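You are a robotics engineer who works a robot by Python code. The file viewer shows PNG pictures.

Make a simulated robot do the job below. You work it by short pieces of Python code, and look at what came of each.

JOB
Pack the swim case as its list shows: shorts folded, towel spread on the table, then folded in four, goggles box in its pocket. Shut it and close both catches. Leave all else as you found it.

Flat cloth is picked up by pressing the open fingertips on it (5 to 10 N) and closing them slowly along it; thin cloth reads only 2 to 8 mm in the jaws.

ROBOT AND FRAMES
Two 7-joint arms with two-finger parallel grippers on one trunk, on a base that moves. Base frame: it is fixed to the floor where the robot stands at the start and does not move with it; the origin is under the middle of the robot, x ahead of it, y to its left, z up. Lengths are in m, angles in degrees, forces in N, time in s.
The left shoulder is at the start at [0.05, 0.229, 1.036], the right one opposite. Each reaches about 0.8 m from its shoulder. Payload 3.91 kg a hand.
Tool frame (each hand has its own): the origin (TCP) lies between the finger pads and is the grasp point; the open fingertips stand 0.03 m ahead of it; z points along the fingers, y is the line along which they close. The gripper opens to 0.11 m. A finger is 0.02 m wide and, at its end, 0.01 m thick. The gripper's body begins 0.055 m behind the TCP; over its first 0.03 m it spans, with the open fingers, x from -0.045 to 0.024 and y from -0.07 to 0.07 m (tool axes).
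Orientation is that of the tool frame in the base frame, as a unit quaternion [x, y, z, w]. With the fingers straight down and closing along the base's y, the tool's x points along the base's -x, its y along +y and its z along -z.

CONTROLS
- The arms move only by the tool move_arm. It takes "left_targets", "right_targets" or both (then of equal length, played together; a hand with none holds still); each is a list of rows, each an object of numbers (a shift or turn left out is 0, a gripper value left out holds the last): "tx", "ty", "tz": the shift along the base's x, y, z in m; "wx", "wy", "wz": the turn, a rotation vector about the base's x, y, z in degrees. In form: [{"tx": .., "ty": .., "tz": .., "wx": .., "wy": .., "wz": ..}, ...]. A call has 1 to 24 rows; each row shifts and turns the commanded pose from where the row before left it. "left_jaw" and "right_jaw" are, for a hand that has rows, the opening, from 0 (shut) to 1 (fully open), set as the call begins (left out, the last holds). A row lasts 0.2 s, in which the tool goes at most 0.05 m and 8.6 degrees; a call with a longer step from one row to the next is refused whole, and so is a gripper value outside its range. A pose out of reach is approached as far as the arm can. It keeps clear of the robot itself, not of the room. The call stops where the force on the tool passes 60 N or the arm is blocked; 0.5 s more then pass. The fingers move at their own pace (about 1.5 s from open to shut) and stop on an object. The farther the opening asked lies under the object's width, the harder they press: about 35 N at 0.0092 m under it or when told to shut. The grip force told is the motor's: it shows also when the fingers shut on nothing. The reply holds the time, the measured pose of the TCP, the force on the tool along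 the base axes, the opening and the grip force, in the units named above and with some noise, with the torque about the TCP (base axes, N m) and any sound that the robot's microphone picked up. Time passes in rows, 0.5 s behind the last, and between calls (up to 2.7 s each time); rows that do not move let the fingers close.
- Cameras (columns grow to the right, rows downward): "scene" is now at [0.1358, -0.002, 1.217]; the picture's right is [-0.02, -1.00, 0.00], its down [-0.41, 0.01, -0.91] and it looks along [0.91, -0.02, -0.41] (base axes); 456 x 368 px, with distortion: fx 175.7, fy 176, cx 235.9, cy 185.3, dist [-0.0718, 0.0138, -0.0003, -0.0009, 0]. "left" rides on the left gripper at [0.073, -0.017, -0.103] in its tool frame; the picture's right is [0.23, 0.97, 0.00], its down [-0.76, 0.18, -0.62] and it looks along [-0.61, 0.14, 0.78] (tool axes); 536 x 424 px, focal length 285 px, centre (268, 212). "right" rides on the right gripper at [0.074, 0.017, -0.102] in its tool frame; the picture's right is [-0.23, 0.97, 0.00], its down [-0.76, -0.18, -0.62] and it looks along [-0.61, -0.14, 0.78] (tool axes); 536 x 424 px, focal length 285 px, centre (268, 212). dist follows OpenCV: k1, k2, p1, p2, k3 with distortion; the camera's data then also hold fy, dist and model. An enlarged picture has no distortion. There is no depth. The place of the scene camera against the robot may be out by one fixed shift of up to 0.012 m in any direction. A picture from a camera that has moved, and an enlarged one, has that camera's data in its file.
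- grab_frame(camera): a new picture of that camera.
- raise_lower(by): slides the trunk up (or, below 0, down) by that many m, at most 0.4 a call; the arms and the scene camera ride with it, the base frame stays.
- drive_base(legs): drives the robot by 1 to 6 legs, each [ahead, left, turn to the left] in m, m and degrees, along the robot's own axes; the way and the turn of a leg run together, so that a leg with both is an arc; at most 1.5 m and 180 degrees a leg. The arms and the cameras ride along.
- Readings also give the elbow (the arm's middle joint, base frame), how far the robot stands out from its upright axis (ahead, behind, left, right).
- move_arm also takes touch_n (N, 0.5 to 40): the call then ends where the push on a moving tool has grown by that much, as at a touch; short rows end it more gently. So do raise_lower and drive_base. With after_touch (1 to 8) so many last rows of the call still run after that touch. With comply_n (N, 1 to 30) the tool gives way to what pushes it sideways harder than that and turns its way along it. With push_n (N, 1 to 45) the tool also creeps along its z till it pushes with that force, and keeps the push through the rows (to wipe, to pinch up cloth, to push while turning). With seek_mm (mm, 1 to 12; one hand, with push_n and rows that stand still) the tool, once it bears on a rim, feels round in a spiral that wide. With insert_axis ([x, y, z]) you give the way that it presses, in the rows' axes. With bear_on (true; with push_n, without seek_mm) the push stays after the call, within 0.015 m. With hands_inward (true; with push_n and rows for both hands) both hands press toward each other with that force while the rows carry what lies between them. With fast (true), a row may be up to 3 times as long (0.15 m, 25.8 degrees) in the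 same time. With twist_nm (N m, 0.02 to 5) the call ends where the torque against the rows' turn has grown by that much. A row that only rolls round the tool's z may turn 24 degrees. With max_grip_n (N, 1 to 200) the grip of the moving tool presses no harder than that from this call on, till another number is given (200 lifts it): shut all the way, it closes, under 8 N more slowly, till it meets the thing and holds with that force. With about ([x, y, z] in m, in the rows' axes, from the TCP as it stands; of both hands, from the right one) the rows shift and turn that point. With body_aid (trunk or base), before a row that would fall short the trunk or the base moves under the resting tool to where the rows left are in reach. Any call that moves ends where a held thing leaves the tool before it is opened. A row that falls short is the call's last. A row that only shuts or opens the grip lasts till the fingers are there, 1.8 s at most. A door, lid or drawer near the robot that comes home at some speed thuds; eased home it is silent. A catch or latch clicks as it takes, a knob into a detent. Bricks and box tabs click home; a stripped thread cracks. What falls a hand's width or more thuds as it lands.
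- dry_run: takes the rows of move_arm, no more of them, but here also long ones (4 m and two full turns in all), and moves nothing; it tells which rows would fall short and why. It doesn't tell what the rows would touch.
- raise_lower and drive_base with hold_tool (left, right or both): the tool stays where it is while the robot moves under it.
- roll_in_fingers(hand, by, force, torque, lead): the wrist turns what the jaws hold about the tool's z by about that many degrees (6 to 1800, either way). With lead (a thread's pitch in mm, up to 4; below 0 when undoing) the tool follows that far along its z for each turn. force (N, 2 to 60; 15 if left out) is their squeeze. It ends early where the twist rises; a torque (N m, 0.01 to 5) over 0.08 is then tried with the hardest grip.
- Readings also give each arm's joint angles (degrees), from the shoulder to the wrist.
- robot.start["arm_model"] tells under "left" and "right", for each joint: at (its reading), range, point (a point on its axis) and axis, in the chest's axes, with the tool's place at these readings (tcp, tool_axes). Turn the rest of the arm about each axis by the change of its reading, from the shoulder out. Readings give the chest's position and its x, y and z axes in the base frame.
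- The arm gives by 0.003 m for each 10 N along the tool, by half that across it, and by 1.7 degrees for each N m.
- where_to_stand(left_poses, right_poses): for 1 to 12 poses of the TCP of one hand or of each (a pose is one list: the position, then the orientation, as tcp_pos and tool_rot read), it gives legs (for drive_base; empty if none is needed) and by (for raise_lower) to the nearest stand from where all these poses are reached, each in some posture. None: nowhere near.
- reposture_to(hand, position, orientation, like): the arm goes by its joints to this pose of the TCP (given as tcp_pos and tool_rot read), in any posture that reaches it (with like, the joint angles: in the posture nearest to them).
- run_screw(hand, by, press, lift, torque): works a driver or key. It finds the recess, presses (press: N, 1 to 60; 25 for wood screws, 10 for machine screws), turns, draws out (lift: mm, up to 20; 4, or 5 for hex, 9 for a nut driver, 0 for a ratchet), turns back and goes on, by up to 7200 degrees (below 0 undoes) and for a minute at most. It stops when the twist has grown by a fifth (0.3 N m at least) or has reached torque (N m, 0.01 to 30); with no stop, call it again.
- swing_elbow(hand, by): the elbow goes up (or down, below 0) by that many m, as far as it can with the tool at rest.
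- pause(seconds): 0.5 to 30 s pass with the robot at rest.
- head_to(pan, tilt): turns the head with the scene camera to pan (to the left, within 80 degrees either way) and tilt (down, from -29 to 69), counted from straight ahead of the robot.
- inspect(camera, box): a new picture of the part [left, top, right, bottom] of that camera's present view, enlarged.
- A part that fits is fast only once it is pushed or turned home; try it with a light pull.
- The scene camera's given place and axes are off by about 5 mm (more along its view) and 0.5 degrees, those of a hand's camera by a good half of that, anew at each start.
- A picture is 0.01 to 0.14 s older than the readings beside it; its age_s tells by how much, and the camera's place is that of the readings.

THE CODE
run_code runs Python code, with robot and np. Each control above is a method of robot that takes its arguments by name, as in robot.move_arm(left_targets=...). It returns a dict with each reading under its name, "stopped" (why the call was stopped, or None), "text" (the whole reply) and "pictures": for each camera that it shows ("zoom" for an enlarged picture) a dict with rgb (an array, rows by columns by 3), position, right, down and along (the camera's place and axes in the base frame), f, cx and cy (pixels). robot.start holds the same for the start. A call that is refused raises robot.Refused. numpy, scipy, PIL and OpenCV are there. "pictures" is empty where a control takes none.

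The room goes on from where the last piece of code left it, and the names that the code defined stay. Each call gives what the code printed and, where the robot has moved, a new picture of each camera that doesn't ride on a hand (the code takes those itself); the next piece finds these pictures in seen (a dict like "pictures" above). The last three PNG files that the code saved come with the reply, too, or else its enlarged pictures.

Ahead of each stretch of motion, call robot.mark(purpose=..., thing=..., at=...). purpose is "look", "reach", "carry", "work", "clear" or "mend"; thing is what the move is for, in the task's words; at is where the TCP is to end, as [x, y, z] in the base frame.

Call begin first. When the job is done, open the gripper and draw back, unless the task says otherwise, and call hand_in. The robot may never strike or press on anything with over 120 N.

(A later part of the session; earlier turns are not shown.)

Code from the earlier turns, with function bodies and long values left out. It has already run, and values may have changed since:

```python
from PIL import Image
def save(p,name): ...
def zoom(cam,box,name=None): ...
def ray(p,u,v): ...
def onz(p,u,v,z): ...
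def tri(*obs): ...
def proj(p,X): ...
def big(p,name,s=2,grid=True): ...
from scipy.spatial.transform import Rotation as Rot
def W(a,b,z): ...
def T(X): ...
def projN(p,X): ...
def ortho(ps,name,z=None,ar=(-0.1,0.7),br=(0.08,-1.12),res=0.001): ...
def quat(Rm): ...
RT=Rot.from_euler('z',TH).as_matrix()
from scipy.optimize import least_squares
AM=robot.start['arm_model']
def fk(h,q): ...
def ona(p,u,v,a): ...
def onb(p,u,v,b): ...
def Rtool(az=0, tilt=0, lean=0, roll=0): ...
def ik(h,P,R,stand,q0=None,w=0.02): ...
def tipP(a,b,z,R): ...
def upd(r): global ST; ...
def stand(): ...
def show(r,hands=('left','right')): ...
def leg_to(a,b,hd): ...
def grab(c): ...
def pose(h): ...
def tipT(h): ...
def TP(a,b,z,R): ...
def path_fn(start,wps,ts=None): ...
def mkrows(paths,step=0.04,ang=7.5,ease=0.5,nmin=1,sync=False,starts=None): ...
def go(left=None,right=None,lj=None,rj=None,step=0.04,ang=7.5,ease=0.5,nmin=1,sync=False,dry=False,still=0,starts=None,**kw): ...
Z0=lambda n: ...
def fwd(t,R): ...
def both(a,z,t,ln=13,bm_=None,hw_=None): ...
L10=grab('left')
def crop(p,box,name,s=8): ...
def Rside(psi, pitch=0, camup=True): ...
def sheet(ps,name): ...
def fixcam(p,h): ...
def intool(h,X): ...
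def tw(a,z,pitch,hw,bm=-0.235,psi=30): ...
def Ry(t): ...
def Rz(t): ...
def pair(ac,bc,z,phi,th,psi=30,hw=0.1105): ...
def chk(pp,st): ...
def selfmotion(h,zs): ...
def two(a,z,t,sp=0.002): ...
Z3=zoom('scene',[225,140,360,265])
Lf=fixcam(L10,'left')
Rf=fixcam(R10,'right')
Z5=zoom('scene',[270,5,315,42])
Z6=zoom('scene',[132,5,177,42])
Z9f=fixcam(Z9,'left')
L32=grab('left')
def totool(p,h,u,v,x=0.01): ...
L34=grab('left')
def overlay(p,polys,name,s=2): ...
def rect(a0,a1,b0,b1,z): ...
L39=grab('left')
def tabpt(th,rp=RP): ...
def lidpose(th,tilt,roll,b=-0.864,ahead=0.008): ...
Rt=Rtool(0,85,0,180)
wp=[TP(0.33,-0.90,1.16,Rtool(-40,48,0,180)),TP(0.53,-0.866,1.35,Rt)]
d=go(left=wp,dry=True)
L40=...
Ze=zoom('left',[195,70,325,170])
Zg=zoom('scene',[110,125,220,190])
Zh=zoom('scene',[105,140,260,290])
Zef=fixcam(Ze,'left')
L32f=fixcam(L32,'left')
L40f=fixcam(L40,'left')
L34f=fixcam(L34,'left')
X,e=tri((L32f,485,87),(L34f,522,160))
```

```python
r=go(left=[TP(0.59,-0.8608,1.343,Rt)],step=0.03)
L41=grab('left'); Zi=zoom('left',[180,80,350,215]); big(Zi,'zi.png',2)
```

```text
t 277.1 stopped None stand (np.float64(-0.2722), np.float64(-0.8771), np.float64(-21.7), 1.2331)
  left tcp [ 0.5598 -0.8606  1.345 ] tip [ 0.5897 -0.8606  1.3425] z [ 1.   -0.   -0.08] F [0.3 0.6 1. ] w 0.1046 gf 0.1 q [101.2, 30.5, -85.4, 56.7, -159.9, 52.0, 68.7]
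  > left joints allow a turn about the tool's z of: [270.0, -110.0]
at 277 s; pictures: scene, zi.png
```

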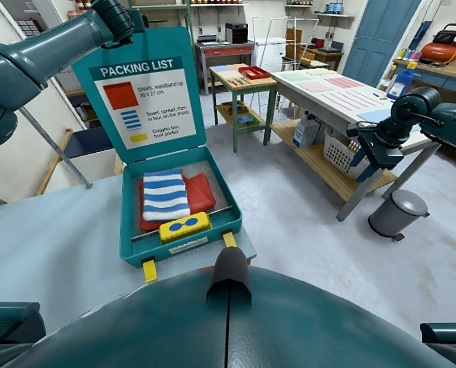

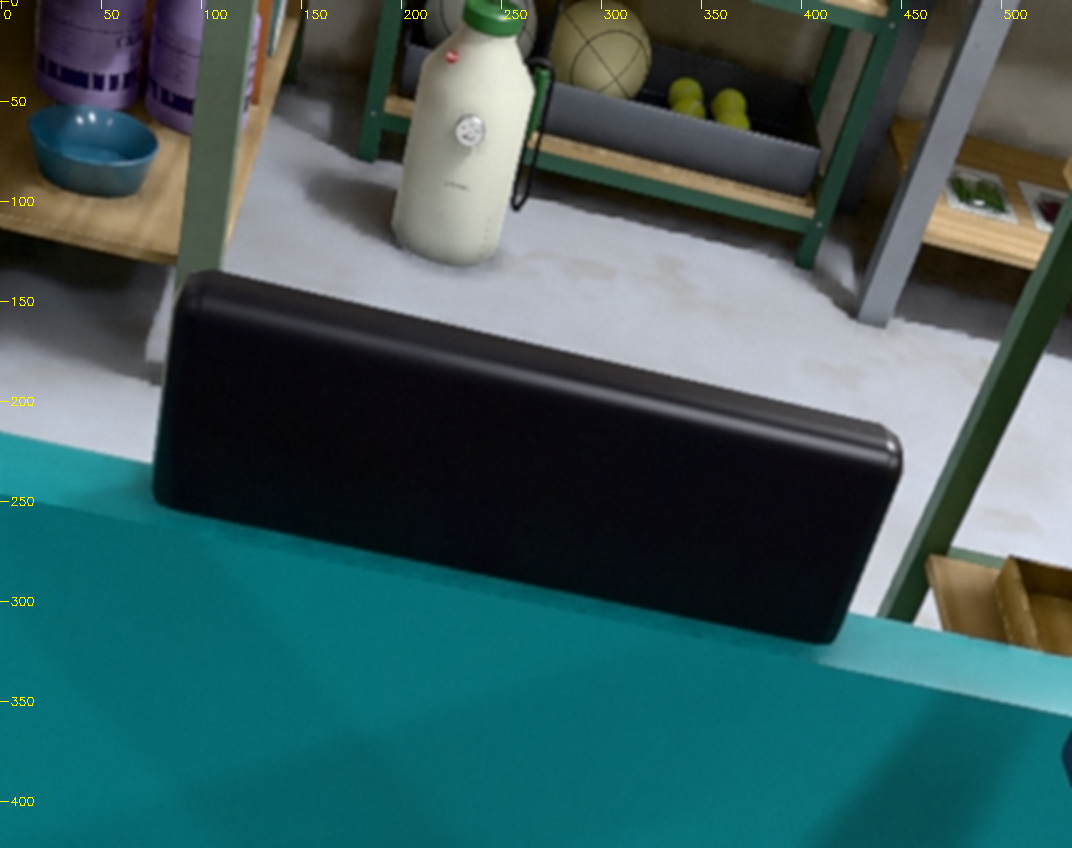

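```python
Zif=fixcam(Zi,'left')
for nm,a,b in (('TL',(84,115),(94,153)),('TR',(445,192),(446,223)),('BL',(66,223),(79,251)),('BR',(419,301),(415,322))):
    X,e=tri((Zef,*a),(Zif,*b));print(nm,T(X).round(4),e)
X,e=tri((L40f,131,219),(fixcam(L41,'left'),131,219))
for a in (0.608,0.612,0.616,0.62):
    print(a,'edge',ona(Zef,30,224,a).round(4)[1:],ona(Zif,30,255,a).round(4)[1:],'back',ona(Zef,30,198,a+0.012).round(4)[2],ona(Zif,30,221,a+0.012).round(4)[2],'w',round(ona(Zif,78,235,a)[1]-ona(Zif,425,305,a)[1],4))
```

```text
TL [ 0.5994 -0.8287  1.3523] [0.0, 0.0]
TR [ 0.6087 -0.8924  1.3492] [0.0003, 0.0003]
BL [ 0.6003 -0.8275  1.3321] [0.0002, 0.0002]
BR [ 0.604  -0.8931  1.3295] [0.0004, 0.0004]
0.608 edge [-0.8199  1.3262] [-0.8178  1.3235] back 1.3251 1.323 w 0.0683
0.612 edge [-0.8193  1.324 ] [-0.817   1.3206] back 1.3231 1.3204 w 0.0702
0.616 edge [-0.8186  1.3219] [-0.8163  1.3177] back 1.321 1.3177 w 0.0721
0.62 edge [-0.818   1.3197] [-0.8156  1.3149] back 1.3189 1.315 w 0.074
at 277 s; pictures: none, as the robot has not moved
```

```python
r=go(left=[TP(0.627,-0.8605,1.3395,Rt)],step=0.012,touch_n=4)
if not r['stopped']:
    r=show(robot.move_arm(left_targets=[{'tx':0.0}],left_jaw=0.0,max_grip_n=35),['left'])
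L42=grab('left'); big(L42,'l42.png')
```

```text
t 279.1 stopped None stand (np.float64(-0.2722), np.float64(-0.8771), np.float64(-21.7), 1.233)
  left tcp [ 0.5959 -0.8609  1.343 ] tip [ 0.6258 -0.8609  1.3403] z [ 1.   -0.   -0.09] F [0.1 1.3 0.9] w 0.1046 gf 0.0 q [102.9, 22.7, -91.5, 38.3, -153.7, 41.3, 66.0]
  > left joints allow a turn about the tool's z of: [260.0, -110.0]
t 280.3 stopped None stand (np.float64(-0.2722), np.float64(-0.8771), np.float64(-21.7), 1.233)
  left tcp [ 0.5962 -0.861   1.3425] tip [ 0.6261 -0.861   1.3398] z [ 1.   -0.   -0.09] F [-0.5 -0.7  0.7] w 0.0696 gf 34.7 q [102.8, 22.7, -91.4, 38.3, -153.8, 41.3, 65.9]
  > left joints allow a turn about the tool's z of: [260.0, -110.0]
at 280 s; pictures: scene, l42.png
```

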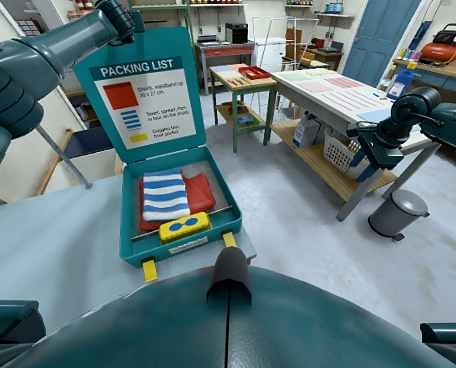

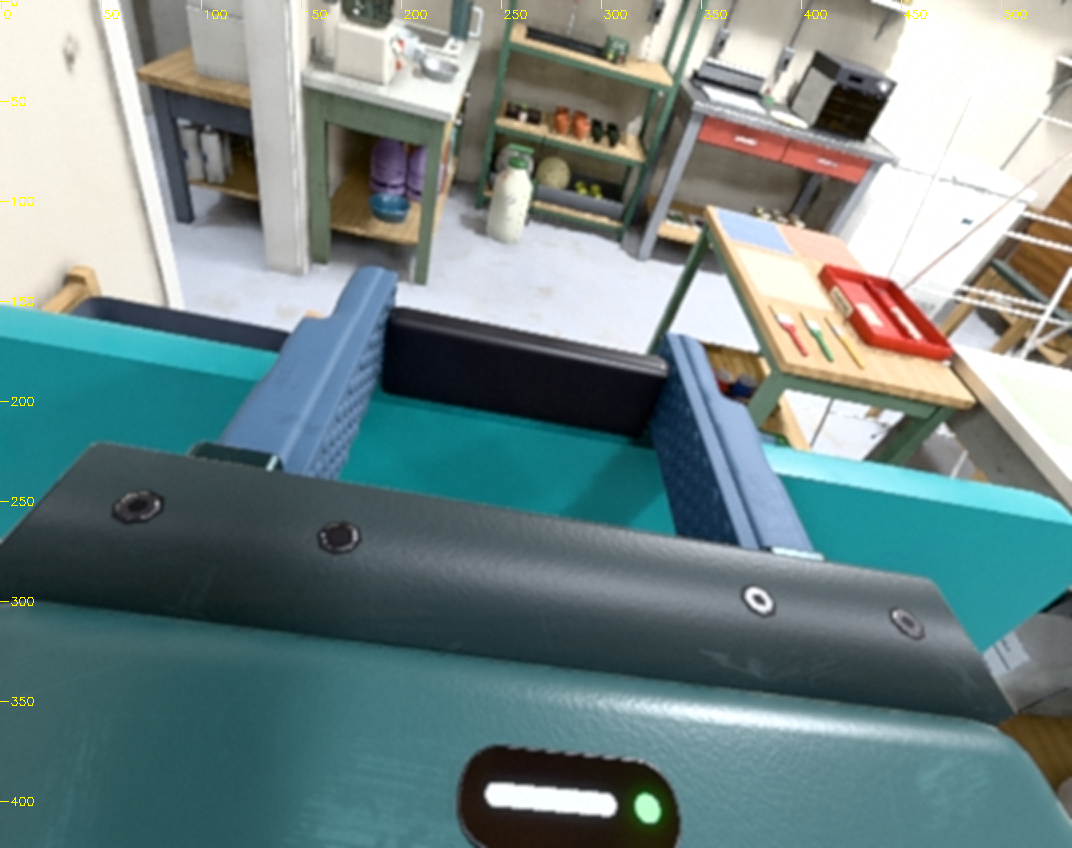

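```python
def tooly(p,h,u,v,y):
    P,R=pose(h); o,d=ray(p,u,v); o=R.T@(o-P); d=R.T@d
    return (o+d*(y-o[1])/d[1]).round(4)
Zj=zoom('left',[165,120,365,240]); big(Zj,'zj.png',2)
Zjf=fixcam(Zj,'left')
L42f=fixcam(L42,'left')
print([totool(L42f,'left',u,v,x) for u,v,x in ((198,153,0.007),(195,161,0.007),(330,178,0.007),(333,187,0.007),(191,195,-0.016),(320,218,-0.016))])
print([totool(L42f,'left',u,v,x) for u,v,x in ((198,136,0.01),(333,168,0.01))])
P,R=pose('left'); piv=T(P+0.019*R[:,2]); print(piv)
Hh=np.array([0.549,0.879]); v=piv[[0,2]]-Hh; RP=float(np.linalg.norm(v)); TH0=float(np.degrees(np.arctan2(v[1],-v[0]))); print(RP,TH0)
def tiltf(th): return float(np.interp(th,[0,12,25,40,55,70,85,TH0],[24,22,24,35,50,65,77,85]))
def lidwp(th,dr=0.0,b=-0.861):
    R=Rtool(0,tiltf(th),0,180);p=tabpt(th,RP+dr);z=RT.T@R[:,2]
    return TP(p[0]+0.011*z[0],b,p[1]+0.011*z[2],R)
d=go(left=[lidwp(t) for t in np.linspace(TH0,0,21)[1:]],dry=True)
```

```text
[array([ 0.007 , -0.0336,  0.0179]), array([ 0.007 , -0.0335,  0.0102]), array([0.007 , 0.0318, 0.0199]), array([0.007 , 0.0319, 0.0117]), array([-0.016 , -0.0349,  0.0154]), array([-0.016 ,  0.0341,  0.016 ])]
[array([ 0.01 , -0.036,  0.029]), array([0.01  , 0.0333, 0.0254])]
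[ 0.6151 -0.861   1.3408]
0.4665202160406099 98.15078490749293
dry 25 every row is in reach
at 280 s; pictures: scene, zj.png
```

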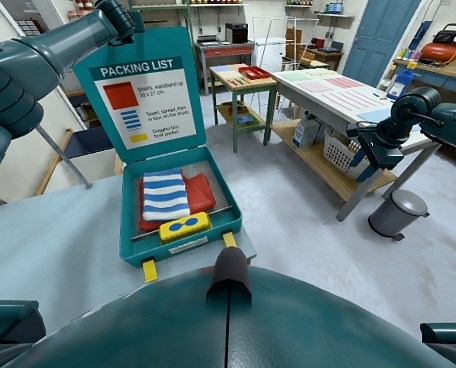

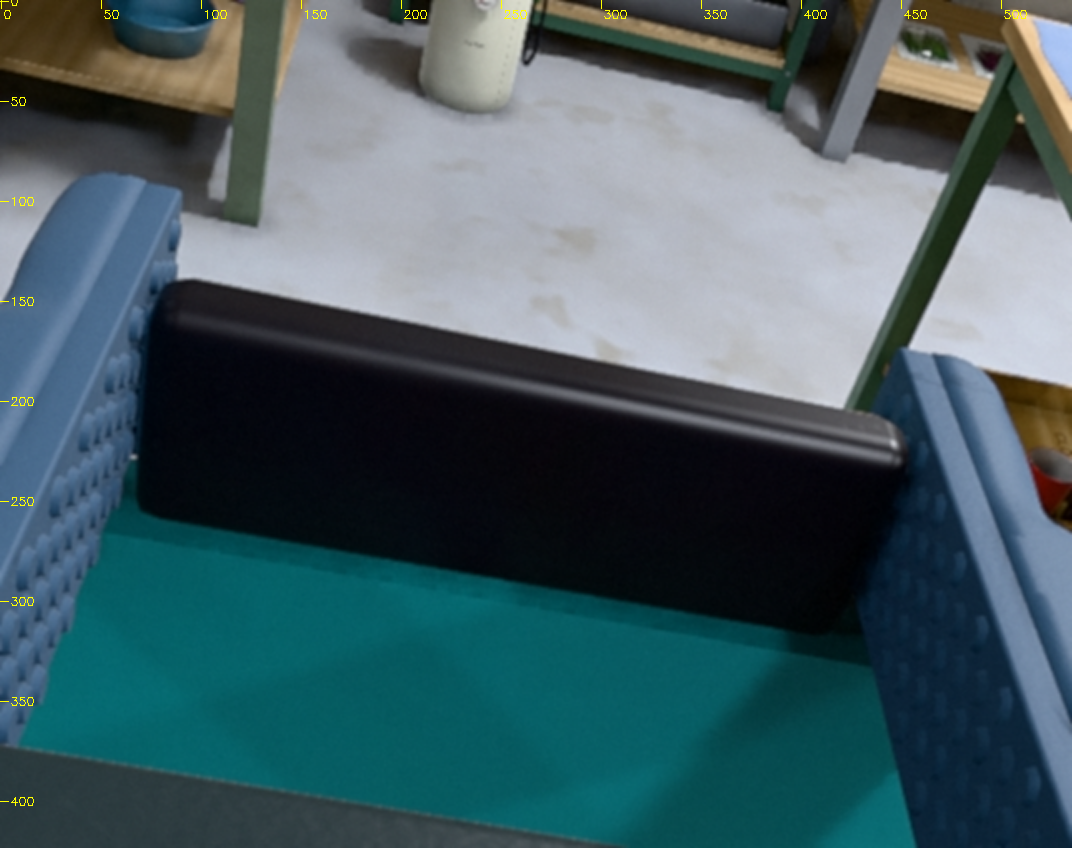

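```python
robot.mark(purpose='work',thing='lid of the swim case',at=[float(x) for x in lidwp(0.7)[0]])
r=go(left=[lidwp(t) for t in np.linspace(TH0,72,8)[1:]],step=0.02)
L43=grab('left'); big(L43,'l43.png')
print(r['left_wrist_torque'])
```

```text
t 283.5 stopped None stand (np.float64(-0.2722), np.float64(-0.8771), np.float64(-21.7), 1.2328)
  left tcp [ 0.3894 -0.8607  1.3285] tip [ 0.4172 -0.8604  1.3173] z [ 0.93  0.01 -0.37] F [ 3.8 -2.3 -2.9] w 0.07 gf 35.2 q [112.1, 43.5, -88.9, 98.2, -137.8, 85.8, 73.5]
  > left joints allow a turn about the tool's z of: [260.0, -120.0]
[0.07, -0.57, 0.19]
at 284 s; pictures: scene, l43.png
```

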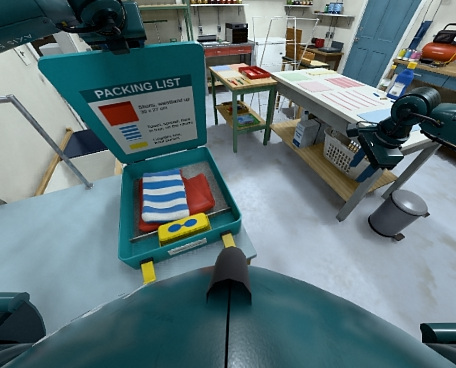

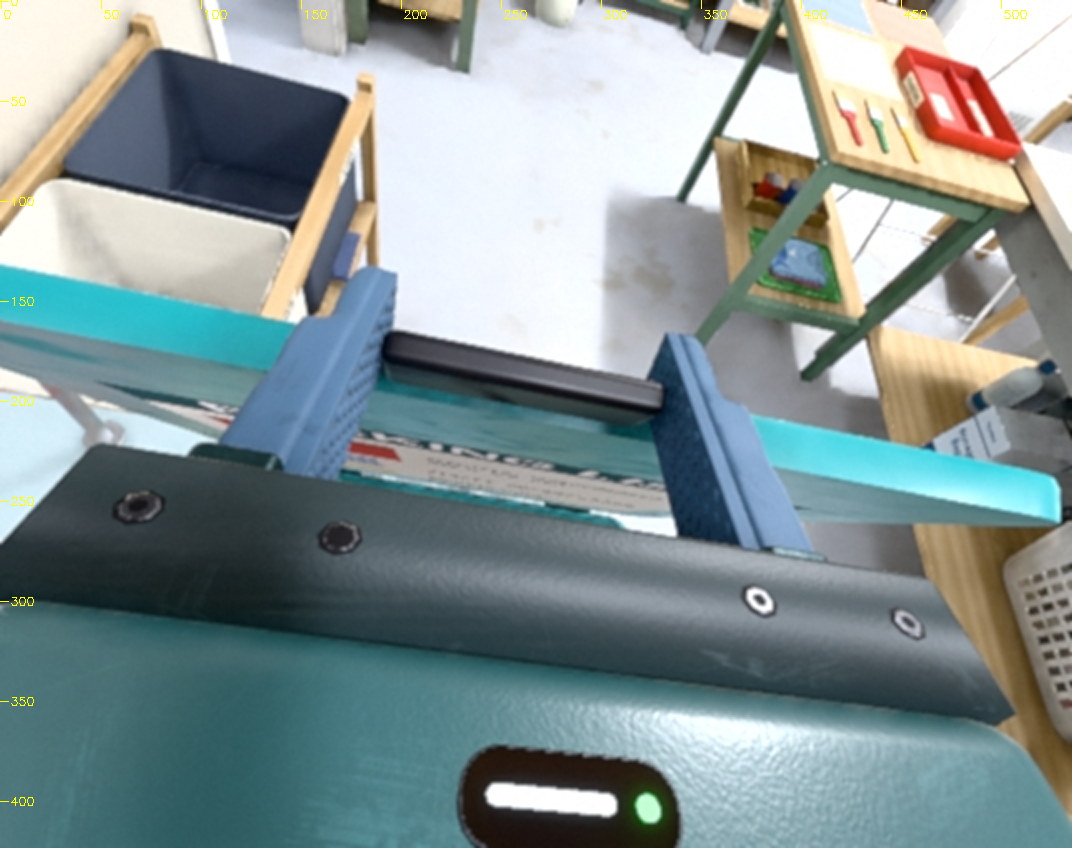

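```python
Zk=zoom('scene',[105,140,260,290]); big(Zk,'zk.png',2)
ortho([Zh],'o1.png',z=0.885,ar=(0.0,0.62),br=(-0.62,-1.10),res=0.0007)
ortho([Zk],'o2.png',z=0.885,ar=(0.0,0.62),br=(-0.62,-1.10),res=0.0007)
a=np.array(Image.open('o1.png'));b=np.array(Image.open('o2.png'));Image.fromarray(np.hstack([a,b])).save('o12.png')
```

```text
at 284 s; pictures: o1.png, o2.png, o12.png
```

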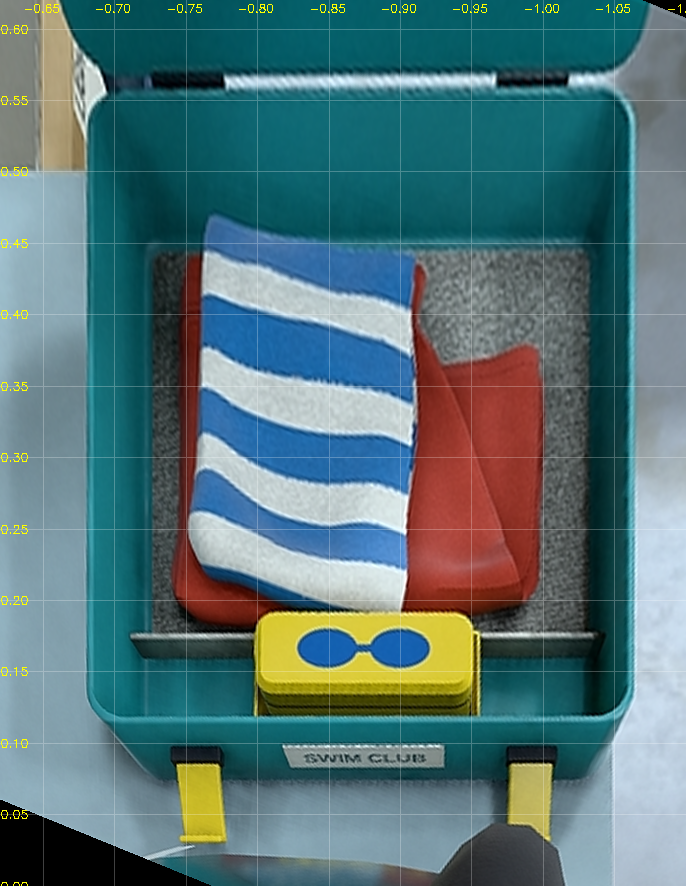

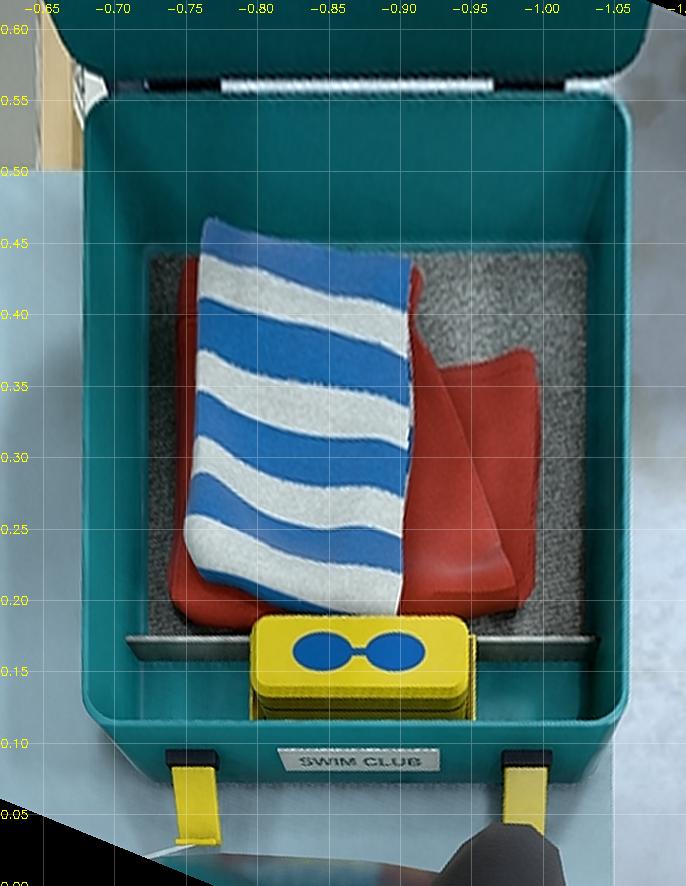

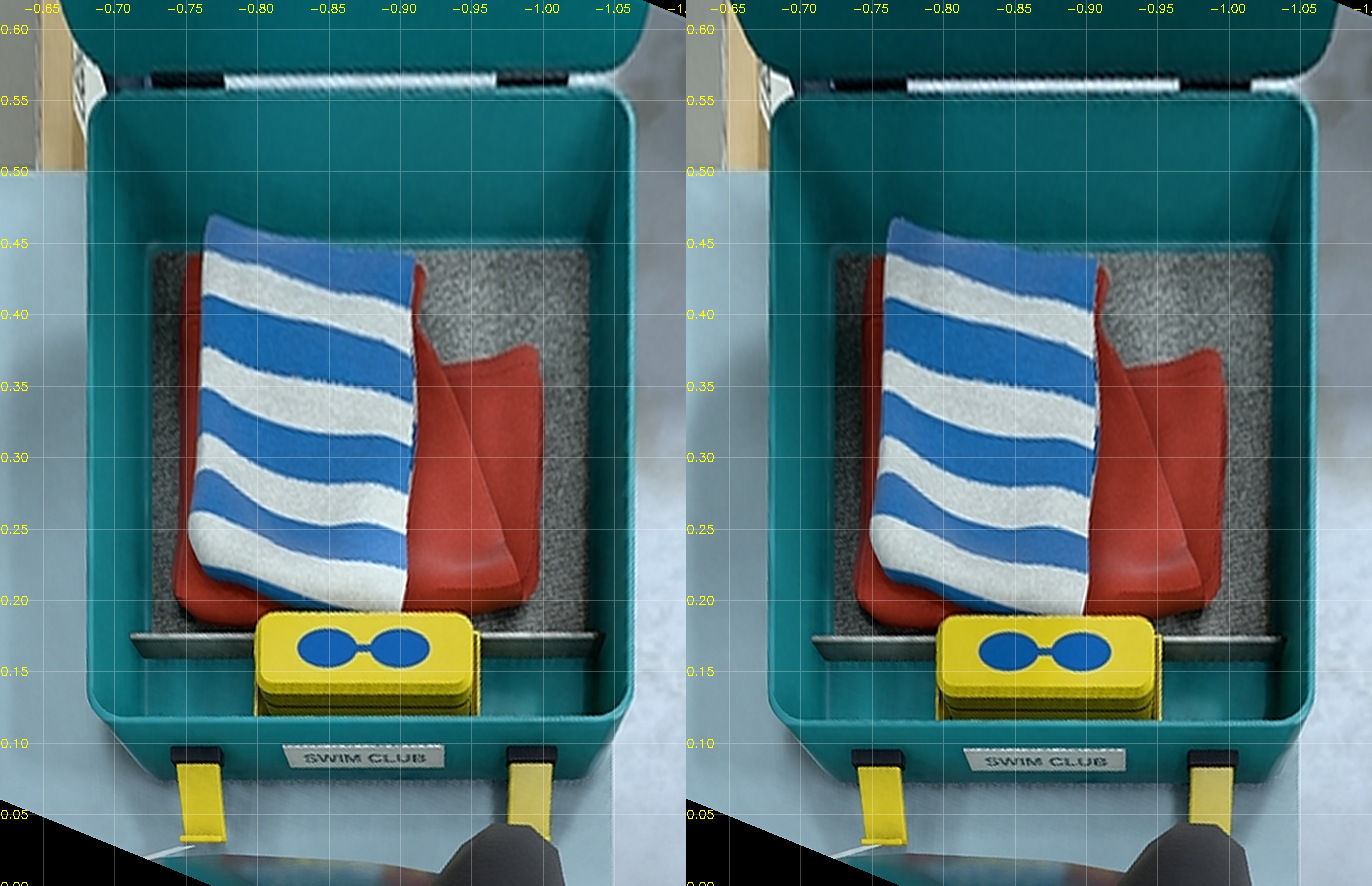

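```python
r=go(left=[lidwp(t,b=-0.860) for t in np.linspace(72,7,17)[1:]],step=0.026)
L44=grab('left'); big(L44,'l44.png')
print(r['left_wrist_torque'])
Zk=zoom('scene',[105,140,260,290]); big(Zk,'zk.png',2)
```

```text
Traceback (most recent call last):
  File "code122", line 1, in <module>
    r=go(left=[lidwp(t,b=-0.860) for t in np.linspace(72,7,17)[1:]],step=0.026)
  File "code15", line 30, in go
    rows=mkrows(paths,step,ang,ease,nmin,sync,starts)
  File "code15", line 24, in mkrows
    P,R=f(s);dP=np.diff(P,axis=0);dR=np.degrees((R[1:]*R[:-1].inv()).as_rotvec())
        ~^^^
  File "code15", line 15, in <lambda>
    return lambda s:(f(s),sl(np.clip(s,0,1)))
                          ~~^^^^^^^^^^^^^^^^
ValueError: Interpolation times must be within the range [0.0, 0.9999999999999998], both inclusive.
at 284 s; pictures: none, as the robot has not moved
```

```python
import inspect as _i
name=[k for k,v in globals().items() if callable(v) and getattr(v,'__code__',None) is not None and v.__code__.co_filename=='code15']
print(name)
for k in name:
    s=_i.getsource(globals()[k])
    if 'np.clip(s,0,1)' in s:
        print(s); exec(s.replace('np.clip(s,0,1)','np.clip(s,0,1-1e-12)'),globals())
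r=go(left=[lidwp(t,b=-0.860) for t in np.linspace(72,7,17)[1:]],step=0.026)
L44=grab('left'); big(L44,'l44.png')
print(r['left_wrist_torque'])
Zk=zoom('scene',[105,140,260,290]); big(Zk,'zk.png',2)
```

```text
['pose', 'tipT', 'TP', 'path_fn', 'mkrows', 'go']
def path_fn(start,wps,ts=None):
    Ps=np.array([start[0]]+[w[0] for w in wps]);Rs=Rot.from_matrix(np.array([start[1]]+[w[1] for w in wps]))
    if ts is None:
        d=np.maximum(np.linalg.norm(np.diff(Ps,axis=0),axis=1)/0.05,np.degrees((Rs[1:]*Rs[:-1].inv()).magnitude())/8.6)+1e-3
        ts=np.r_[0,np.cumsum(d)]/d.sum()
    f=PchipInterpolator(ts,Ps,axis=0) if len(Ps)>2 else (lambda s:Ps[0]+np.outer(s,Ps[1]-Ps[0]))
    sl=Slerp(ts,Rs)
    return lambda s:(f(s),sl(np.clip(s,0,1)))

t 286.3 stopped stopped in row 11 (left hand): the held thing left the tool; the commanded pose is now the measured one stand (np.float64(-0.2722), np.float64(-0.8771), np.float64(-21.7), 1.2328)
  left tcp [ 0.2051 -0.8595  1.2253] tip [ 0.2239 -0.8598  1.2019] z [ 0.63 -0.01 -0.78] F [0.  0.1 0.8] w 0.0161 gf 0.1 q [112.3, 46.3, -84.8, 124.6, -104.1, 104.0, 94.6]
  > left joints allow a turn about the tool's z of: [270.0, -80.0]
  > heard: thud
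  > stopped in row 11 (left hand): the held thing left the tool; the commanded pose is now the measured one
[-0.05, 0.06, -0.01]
at 286 s; pictures: scene, l44.png, zk.png
```

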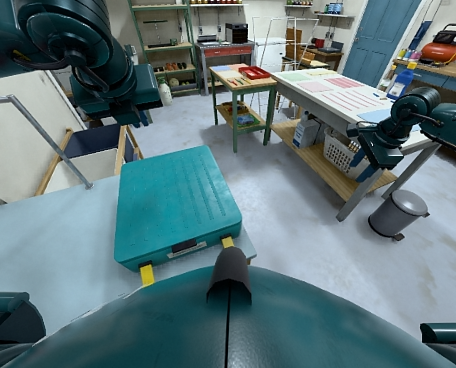

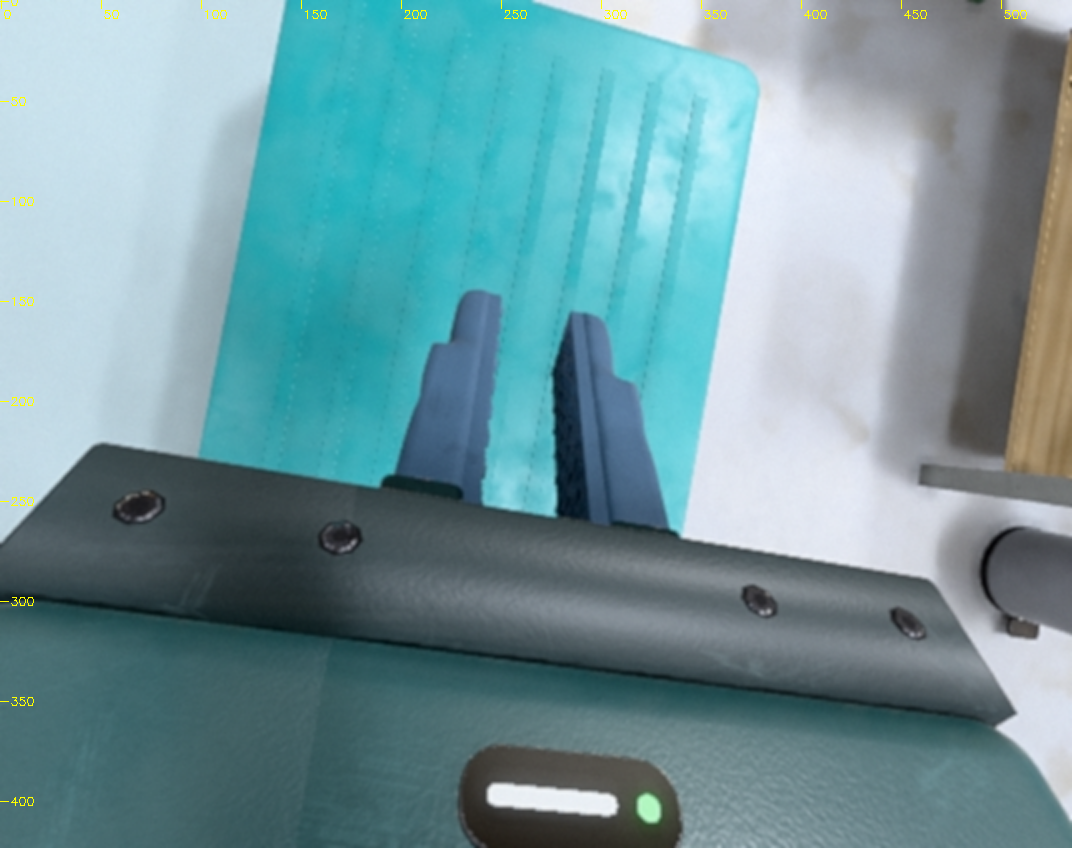

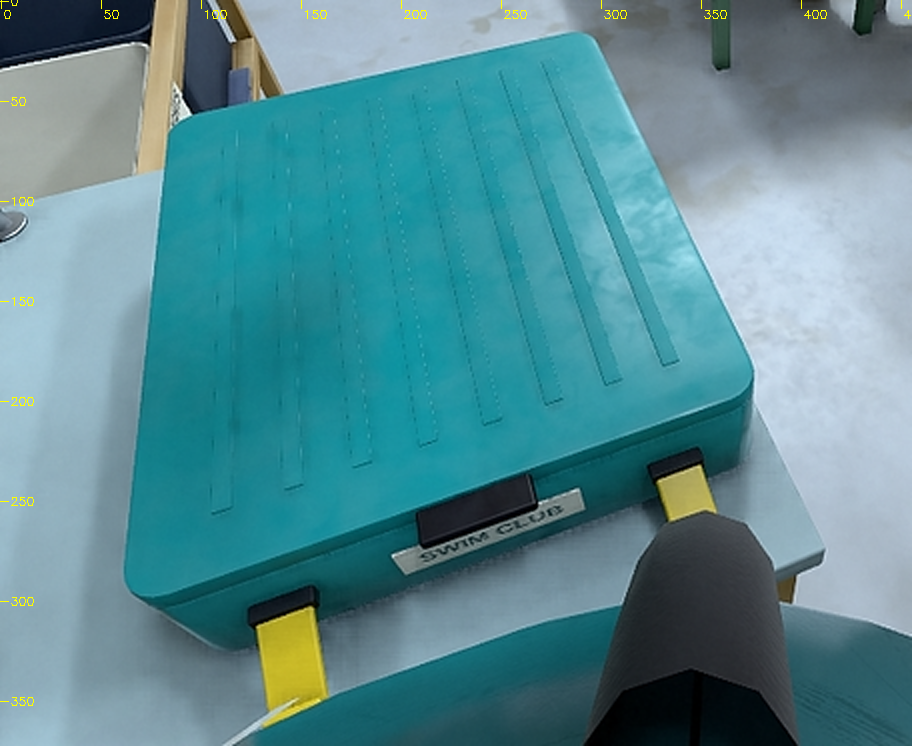

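```python
ortho([Zk],'o2.png',z=0.897,ar=(0.0,0.62),br=(-0.62,-1.10),res=0.0007)
Zk0=Zk
for st in ((-0.42,-0.862,0,1.232),(-0.47,-0.862,0,1.232)):
    print(st)
    for h,bb,bs,q0 in (('left',-0.735,-0.80,[70,40,-80,110,-130,80,120]),('right',-0.99,-0.92,[70,40,-80,110,-130,80,-60])):
        for roll in (180,0):
            for nm,p,R in (('under',(0.03,bb,0.813),Rtool(0,60,0,roll)),('push',(0.075,bb,0.89),Rtool(0,60,0,roll)),('steady',(0.17,bs,0.897),Rtool(0,35,0,roll))):
                q0s=list(ST[h+'_joint angles'])
                q,e,ea,el,wr=ik(h,tipP(*p,R),R,st,q0s);print('  ',h,roll,nm,q,e,ea,el,wr)
```

```text
(-0.42, -0.862, 0, 1.232)
   left 180 under [  83.    8. -144.  108. -161.   85.  142.] 0.018 11.7 [ 0.35  0.26 -0.05] [ 0.28  0.08 -0.28]
   left 180 push [  96.   13. -144.  114. -161.   78.  140.] 0.0102 6.7 [0.35 0.29 0.02] [ 0.31  0.1  -0.22]
   left 180 steady [  80.   20. -104.   86. -136.   63.   83.] 0.0 0.0 [ 0.34  0.32 -0.06] [ 0.46  0.06 -0.15]
   left 0 under [ 26.  37. -81. 109. -30. -70.  93.] 0.0 0.0 [ 0.17  0.4  -0.23] [ 0.26  0.13 -0.31]
   left 0 push [ 49.  40. -91. 116. -12. -76.  94.] 0.0 0.0 [ 0.24  0.41 -0.17] [ 0.3   0.13 -0.23]
   left 0 steady [  23.   -5.   -5.   88. -161.   73.  169.] 0.03 26.6 [ 0.19  0.2  -0.28] [ 0.48  0.17 -0.18]
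   right 180 under [ -23.  -20.    2.  108. -161.   23.  -38.] 0.0113 8.2 [-0.04 -0.12 -0.28] [ 0.25 -0.16 -0.33]
   right 180 push [  96.   13. -144.  114. -161.   78.  140.] 0.0103 6.8 [ 0.35 -0.29  0.02] [ 0.31 -0.1  -0.22]
   right 180 steady [  54.   18.  -68.   86. -155.   78.   61.] 0.0 0.0 [ 0.3  -0.31 -0.17] [ 0.46 -0.06 -0.15]
   right 0 under [  83.    8. -144.  108. -161.   85.  -38.] 0.0181 11.8 [ 0.35 -0.26 -0.05] [ 0.28 -0.08 -0.28]
   right 0 push [  96.   13. -144.  114. -161.   78.  -40.] 0.0103 6.8 [ 0.35 -0.29  0.02] [ 0.31 -0.1  -0.22]
   right 0 steady [  80.   20. -105.   86. -135.   63.  -96.] 0.0 0.0 [ 0.34 -0.32 -0.06] [ 0.46 -0.06 -0.15]
(-0.47, -0.862, 0, 1.232)
   left 180 under [  85.    9. -144.  100. -161.   75.  139.] 0.0149 10.8 [ 0.36  0.27 -0.04] [ 0.33  0.09 -0.28]
   left 180 push [  97.   13. -144.  106. -161.   69.  137.] 0.0079 5.8 [0.35 0.29 0.02] [ 0.36  0.11 -0.22]
   left 180 steady [  80.   16. -103.   72. -131.   57.   74.] 0.0 0.0 [ 0.35  0.29 -0.06] [ 0.51  0.06 -0.15]
   left 0 under [ 34.  35. -83. 102. -24. -66.  94.] 0.0 0.0 [ 0.2   0.39 -0.22] [ 0.31  0.13 -0.31]
   left 0 push [  -4.  -20.    7.  105. -161.   38.  144.] 0.0186 14.2 [ 0.05  0.13 -0.29] [ 0.34  0.18 -0.27]
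   left 0 steady [  34.   -5.   -6.   72. -161.   69.  169.] 0.0277 25.3 [ 0.24  0.2  -0.24] [ 0.53  0.16 -0.18]
   right 180 under [ -13.  -20.    5.  100. -161.   25.  -38.] 0.0123 9.1 [ 0.01 -0.12 -0.29] [ 0.3  -0.16 -0.33]
   right 180 push [  97.   13. -144.  106. -161.   69.  137.] 0.008 5.9 [ 0.35 -0.29  0.02] [ 0.36 -0.11 -0.22]
   right 180 steady [  60.   14.  -70.   72. -150.   70.   57.] 0.0 0.0 [ 0.32 -0.29 -0.15] [ 0.51 -0.06 -0.15]
   right 0 under [  85.    9. -144.  100. -161.   75.  -41.] 0.015 10.9 [ 0.36 -0.27 -0.04] [ 0.33 -0.09 -0.28]
   right 0 push [  97.   13. -144.  106. -161.   69.  -43.] 0.008 5.9 [ 0.35 -0.29  0.02] [ 0.36 -0.11 -0.22]
   right 0 steady [  80.   15. -104.   72. -130.   57. -105.] 0.0 0.0 [ 0.35 -0.29 -0.06] [ 0.51 -0.06 -0.15]
at 286 s; pictures: o2.png
```

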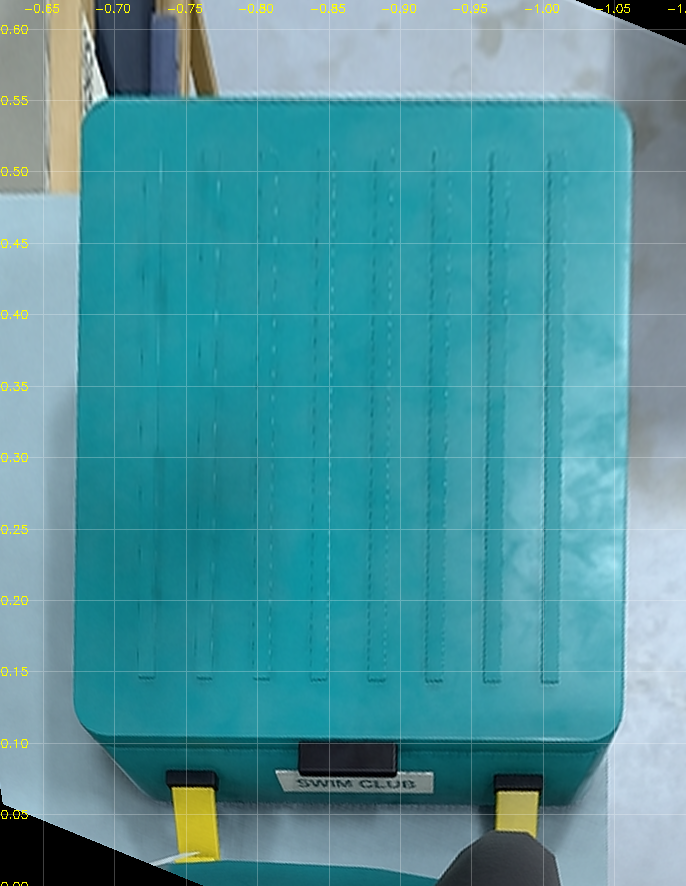

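```python
for nm,a,b in (('root L',(171,124),(424,121)),('root R',(199,194),(442,82)),('end L',(69,127),(468,130)),('end R',(101,193),(482,93)),('lip L',(44,147),(481,133)),('lip R',(83,209),(499,98))):
    X,e=tri((Z9f,*a),(Lf,*b));print(nm,T(X).round(4),e)
L39f=fixcam(L39,'left')
for nm,a,b in (('root L',(377,31),(111,117)),('end L',(415,51),(69,129)),('end R',(431,12),(87,157)),('lip L',(429,49),(59,133)),('lip R',(444,7),(80,163))):
    X,e=tri((L39f,*a),(Rf,*b));print('R',nm,T(X).round(4),e)
crop(L39,(360,0,460,70),'c1.png',8); crop(L10,(410,70,510,145),'c2.png',8)
for st in ((-0.40,-0.862,0,1.232),(-0.45,-0.862,0,1.232),(-0.40,-0.862,0,1.13)):
    print(st)
    for h,sg,bb,bs,roll in (('left',-1,-0.735,-0.80,180),('right',1,-0.99,-0.92,0)):
        for az,tl in ((30,55),(45,55),(45,62)):
            out=[]
            for nm,p in (('under',(0.03,bb,0.813)),('push',(0.075,bb,0.89))):
                R=Rtool(sg*az,tl,0,180)
                q0=[70,50,-90,110,-130,50,60] if h=='left' else [70,50,-90,110,-130,50,90]
                q,e,ea,el,wr=ik(h,tipP(*p,R),R,st,q0);out.append((q.astype(int).tolist(),e,ea))
            print('  ',h,az,tl,out)
```

```text
root L [ 0.0925 -0.7226  0.8494] [0.0009, 0.0009]
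root R [ 0.0923 -0.7559  0.8475] [0.0003, 0.0003]
end L [ 0.0456 -0.7232  0.8325] [0.0017, 0.0017]
end R [ 0.0477 -0.7553  0.8311] [0.002, 0.002]
lip L [ 0.038  -0.725   0.8426] [0.0011, 0.0011]
lip R [ 0.0403 -0.7555  0.8424] [0.0002, 0.0002]
R root L [ 0.0893 -0.9769  0.8383] [0.0014, 0.0014]
R end L [ 0.0359 -0.9803  0.8097] [0.0026, 0.0026]
R end R [ 0.0375 -1.011   0.8157] [0.0011, 0.0011]
R lip L [ 0.0323 -0.9793  0.8256] [0.0021, 0.0021]
R lip R [ 0.0328 -1.0125  0.8262] [0.0011, 0.0011]
(-0.4, -0.862, 0, 1.232)
   left 30 55 [([-12, 27, -23, 113, -161, 36, 0], 0.0, 0.0), ([9, 41, -37, 119, -161, 44, 23], 0.0, 0.0)]
   left 45 55 [([20, 54, -64, 109, -161, 17, 28], 0.0, 0.0), ([55, 59, -91, 113, -159, 20, 45], 0.0, 0.0)]
   left 45 62 [([11, 52, -55, 106, -161, 9, 22], 0.0, 0.0), ([35, 59, -71, 112, -161, 14, 38], 0.0, 0.0)]
   right 30 55 [([-12, 27, -23, 113, -161, 36, 0], 0.0, 0.0), ([9, 42, -38, 119, -161, 44, 24], 0.0, 0.0)]
   right 45 55 [([21, 55, -64, 109, -161, 17, 28], 0.0, 0.0), ([57, 59, -93, 113, -161, 19, 48], 0.0, 0.0)]
   right 45 62 [([11, 52, -55, 106, -161, 8, 22], 0.0, 0.0), ([35, 59, -72, 112, -161, 14, 38], 0.0, 0.0)]
(-0.45, -0.862, 0, 1.232)
   left 30 55 [([2, 32, -33, 105, -161, 34, 11], 0.0, 0.0), ([33, 48, -61, 109, -161, 37, 40], 0.0, 0.0)]
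   left 45 55 [([39, 52, -80, 100, -161, 13, 37], 0.0, 0.0), ([64, 54, -97, 103, -148, 15, 40], 0.0, 0.0)]
   left 45 62 [([26, 50, -68, 98, -161, 6, 29], 0.0, 0.0), ([50, 55, -84, 102, -158, 9, 42], 0.0, 0.0)]
   right 30 55 [([2, 33, -33, 106, -161, 34, 11], 0.0, 0.0), ([33, 48, -61, 109, -161, 37, 41], 0.0, 0.0)]
   right 45 55 [([39, 52, -80, 100, -161, 13, 37], 0.0, 0.0), ([70, 53, -106, 103, -160, 13, 55], 0.0, 0.0)]
   right 45 62 [([26, 51, -68, 98, -161, 6, 29], 0.0, 0.0), ([52, 55, -86, 102, -161, 9, 45], 0.0, 0.0)]
(-0.4, -0.862, 0, 1.13)
   left 30 55 [([-4, 36, -25, 130, -161, 52, 14], 0.0, 0.0), ([64, 61, -87, 130, -159, 47, 62], 0.0, 0.0)]
   left 45 55 [([47, 65, -83, 125, -161, 25, 45], 0.0, 0.0), ([72, 65, -94, 124, -138, 27, 37], 0.0, 0.0)]
   left 45 62 [([22, 63, -59, 123, -161, 19, 34], 0.0, 0.0), ([63, 67, -89, 124, -152, 20, 46], 0.0, 0.0)]
   right 30 55 [([-4, 37, -25, 130, -161, 52, 15], 0.0, 0.0), ([72, 61, -95, 130, -161, 45, 67], 0.0, 0.0)]
   right 45 55 [([47, 66, -84, 125, -161, 25, 45], 0.0, 0.0), ([81, 65, -104, 124, -142, 25, 43], 0.0, 0.0)]
   right 45 62 [([22, 63, -59, 123, -161, 19, 34], 0.0, 0.0), ([72, 67, -98, 124, -159, 19, 55], 0.0, 0.0)]
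at 286 s; pictures: c1.png, c2.png
```

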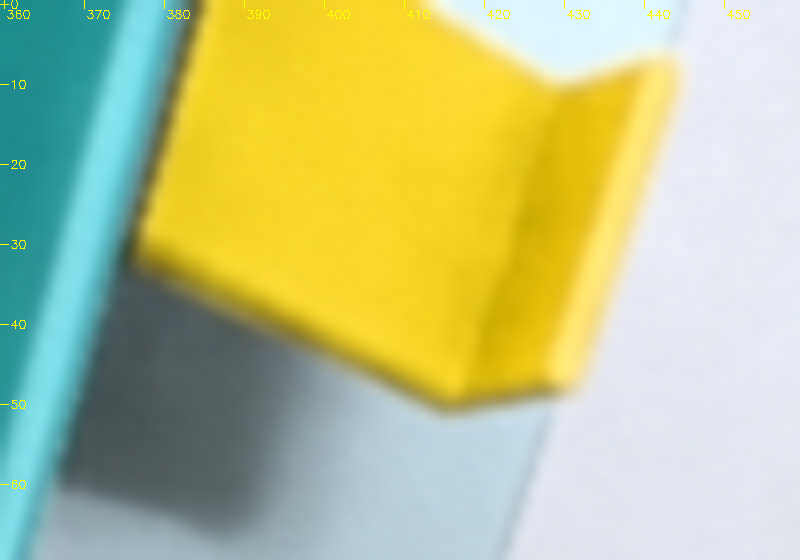

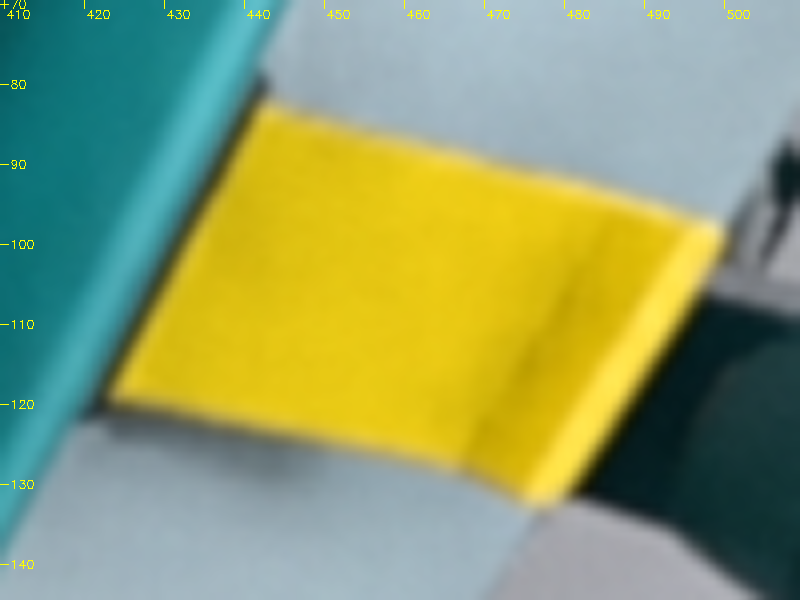

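```python
def ikm(h,P,R,stand,q0):
    a0,b0,hd,zc=stand
    Rb=RT@Rot.from_euler('z',hd,degrees=True).as_matrix();c=W(a0,b0,zc)
    Pl=Rb.T@(P-c);Rl=Rb.T@R
    rg=np.array(AM[h]['range']);q0=np.clip(np.array(q0,float),rg[:,0]+3.1,rg[:,1]-3.1)
    def f(q):
        p,Rr,pts=fk(h,q)
        return np.r_[(p-Pl)*100,Rot.from_matrix(Rr@Rl.T).as_rotvec()*20,(q[2]+80)*0.002]
    s=least_squares(f,q0,bounds=(rg[:,0]+3,rg[:,1]-3))
    p,Rr,pts=fk(h,s.x)
    return s.x.round(0).astype(int).tolist(),round(float(np.linalg.norm(p-Pl)),3)
for st in (stand(),(-0.36,-0.862,0,1.232),(-0.42,-0.862,0,1.232),(-0.42,-0.862,0,1.13),(-0.48,-0.862,0,1.13)):
    print(st)
    for h,sg,bb in (('left',-1,-0.735),('right',1,-0.99)):
        if h=='right' and st[2]==0: continue
        for az,tl in ((45,48),(55,52),(65,52)):
            out=[]
            for nm,p in (('under',(0.035,bb,0.813)),('push',(0.07,bb,0.885))):
                R=Rtool(sg*az,tl,0,180)
                out.append(ikm(h,tipP(*p,R),R,st,[60,60,-80,110,-130,40,40]))
            print('  ',h,az,tl,out)
```

```text
(np.float64(-0.2722), np.float64(-0.8771), np.float64(-21.7), 1.2328)
   left 45 48 [([-63, 36, 2, 132, -161, 18, 0], 0.0), ([89, 113, -144, 141, -161, 15, 36], 0.023)]
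   left 55 52 [([-2, 83, -80, 127, -73, -36, -63], 0.0), ([87, 112, -144, 138, -161, 6, 28], 0.016)]
   left 65 52 [([2, 86, -80, 124, -87, -26, -52], 0.0), ([12, 98, -80, 134, -84, -19, -47], 0.0)]
   right 45 48 [([29, 42, -80, 116, -154, 34, 14], 0.0), ([42, 41, -80, 122, -144, 42, 16], 0.0)]
   right 55 52 [([32, 43, -80, 111, -129, 26, -15], 0.0), ([43, 43, -80, 117, -124, 33, -7], 0.0)]
   right 65 52 [([35, 42, -80, 107, -104, 29, -42], 0.0), ([46, 42, -80, 112, -102, 35, -32], 0.0)]
(-0.36, -0.862, 0, 1.232)
   left 45 48 [([20, 57, -66, 116, -161, 28, 30], 0.0), ([44, 61, -80, 122, -150, 32, 34], 0.0)]
   left 55 52 [([33, 60, -80, 111, -146, 13, 15], 0.0), ([45, 63, -80, 117, -127, 20, 6], 0.0)]
   left 65 52 [([36, 60, -80, 107, -92, 15, -43], 0.0), ([47, 63, -80, 111, -92, 22, -34], 0.0)]
(-0.42, -0.862, 0, 1.232)
   left 45 48 [([39, 54, -80, 106, -153, 24, 30], 0.0), ([50, 56, -80, 110, -136, 30, 22], 0.0)]
   left 55 52 [([40, 55, -80, 101, -116, 14, -12], 0.0), ([50, 57, -80, 105, -108, 22, -12], 0.0)]
   left 65 52 [([42, 54, -80, 95, -76, 20, -56], 0.0), ([52, 55, -80, 99, -79, 27, -45], 0.0)]
(-0.42, -0.862, 0, 1.13)
   left 45 48 [([51, 61, -80, 121, -140, 34, 29], 0.0), ([65, 61, -80, 120, -123, 40, 22], 0.0)]
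   left 55 52 [([51, 63, -80, 116, -117, 24, 0], 0.0), ([64, 62, -80, 115, -103, 31, -4], 0.0)]
   left 65 52 [([53, 62, -80, 110, -87, 26, -34], 0.0), ([65, 61, -80, 109, -81, 34, -31], 0.0)]
(-0.48, -0.862, 0, 1.13)
   left 45 48 [([56, 55, -80, 109, -127, 32, 18], 0.0), ([68, 54, -80, 107, -113, 39, 12], 0.0)]
   left 55 52 [([56, 56, -80, 103, -101, 25, -15], 0.0), ([67, 55, -80, 101, -92, 33, -16], 0.0)]
   left 65 52 [([58, 54, -80, 97, -76, 31, -44], 0.0), ([68, 53, -80, 94, -72, 38, -41], 0.0)]
at 286 s; pictures: none, as the robot has not moved
```

```python
robot.mark(purpose='reach',thing='right catch',at=[float(x) for x in W(0.0,-1.02,0.84)])
r=show(robot.drive_base(legs=[leg_to(-0.44,-0.858,0)]))
r=show(robot.raise_lower(by=-0.10))
S34=grab('scene'); big(S34,'s34.png')
u,v=projN(S34,np.array([[W(0.08,-0.86,0.86)]]));u,v=float(u[0,0]),float(v[0,0]);print(u,v)
Zm=zoom('scene',[u-70,v-50,u+70,v+50]); big(Zm,'zm.png',2)
```

```text
t 288.3 stopped None stand (np.float64(-0.4389), np.float64(-0.8579), np.float64(-0.4), 1.2327)
  left tcp [-0.0023 -0.6646  1.2254] tip [ 0.0153 -0.658   1.202 ] z [ 0.59  0.22 -0.78] F [0.2 0.7 0.6] w 0.0 gf 18.9 q [112.3, 46.3, -84.8, 124.5, -104.2, 103.9, 94.6]
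  right tcp [ 0.0369 -1.2155  1.0607] tip [ 0.0421 -1.2155  1.0312] z [ 0.17 -0.   -0.98] F [0.  0.1 0.1] w 0.0455 gf 0.0 q [84.6, 67.3, -80.6, 101.5, -96.7, 86.4, -56.3]
t 290.1 stopped None stand (np.float64(-0.4394), np.float64(-0.8579), np.float64(-0.4), 1.134)
  left tcp [-0.0025 -0.6647  1.1256] tip [ 0.0151 -0.658   1.1022] z [ 0.59  0.22 -0.78] F [0.2 0.1 0.5] w 0.0 gf 19.2 q [112.1, 46.4, -84.7, 124.7, -104.3, 104.0, 94.6]
  right tcp [ 0.0367 -1.2156  0.9609] tip [ 0.0419 -1.2157  0.9314] z [ 0.17 -0.   -0.98] F [ 0.1 -0.  -0.2] w 0.0455 gf 0.0 q [84.3, 67.3, -80.4, 101.4, -96.8, 86.4, -56.3]
235.92740939935197 182.19815497127783
at 290 s; pictures: scene, s34.png, zm.png
```

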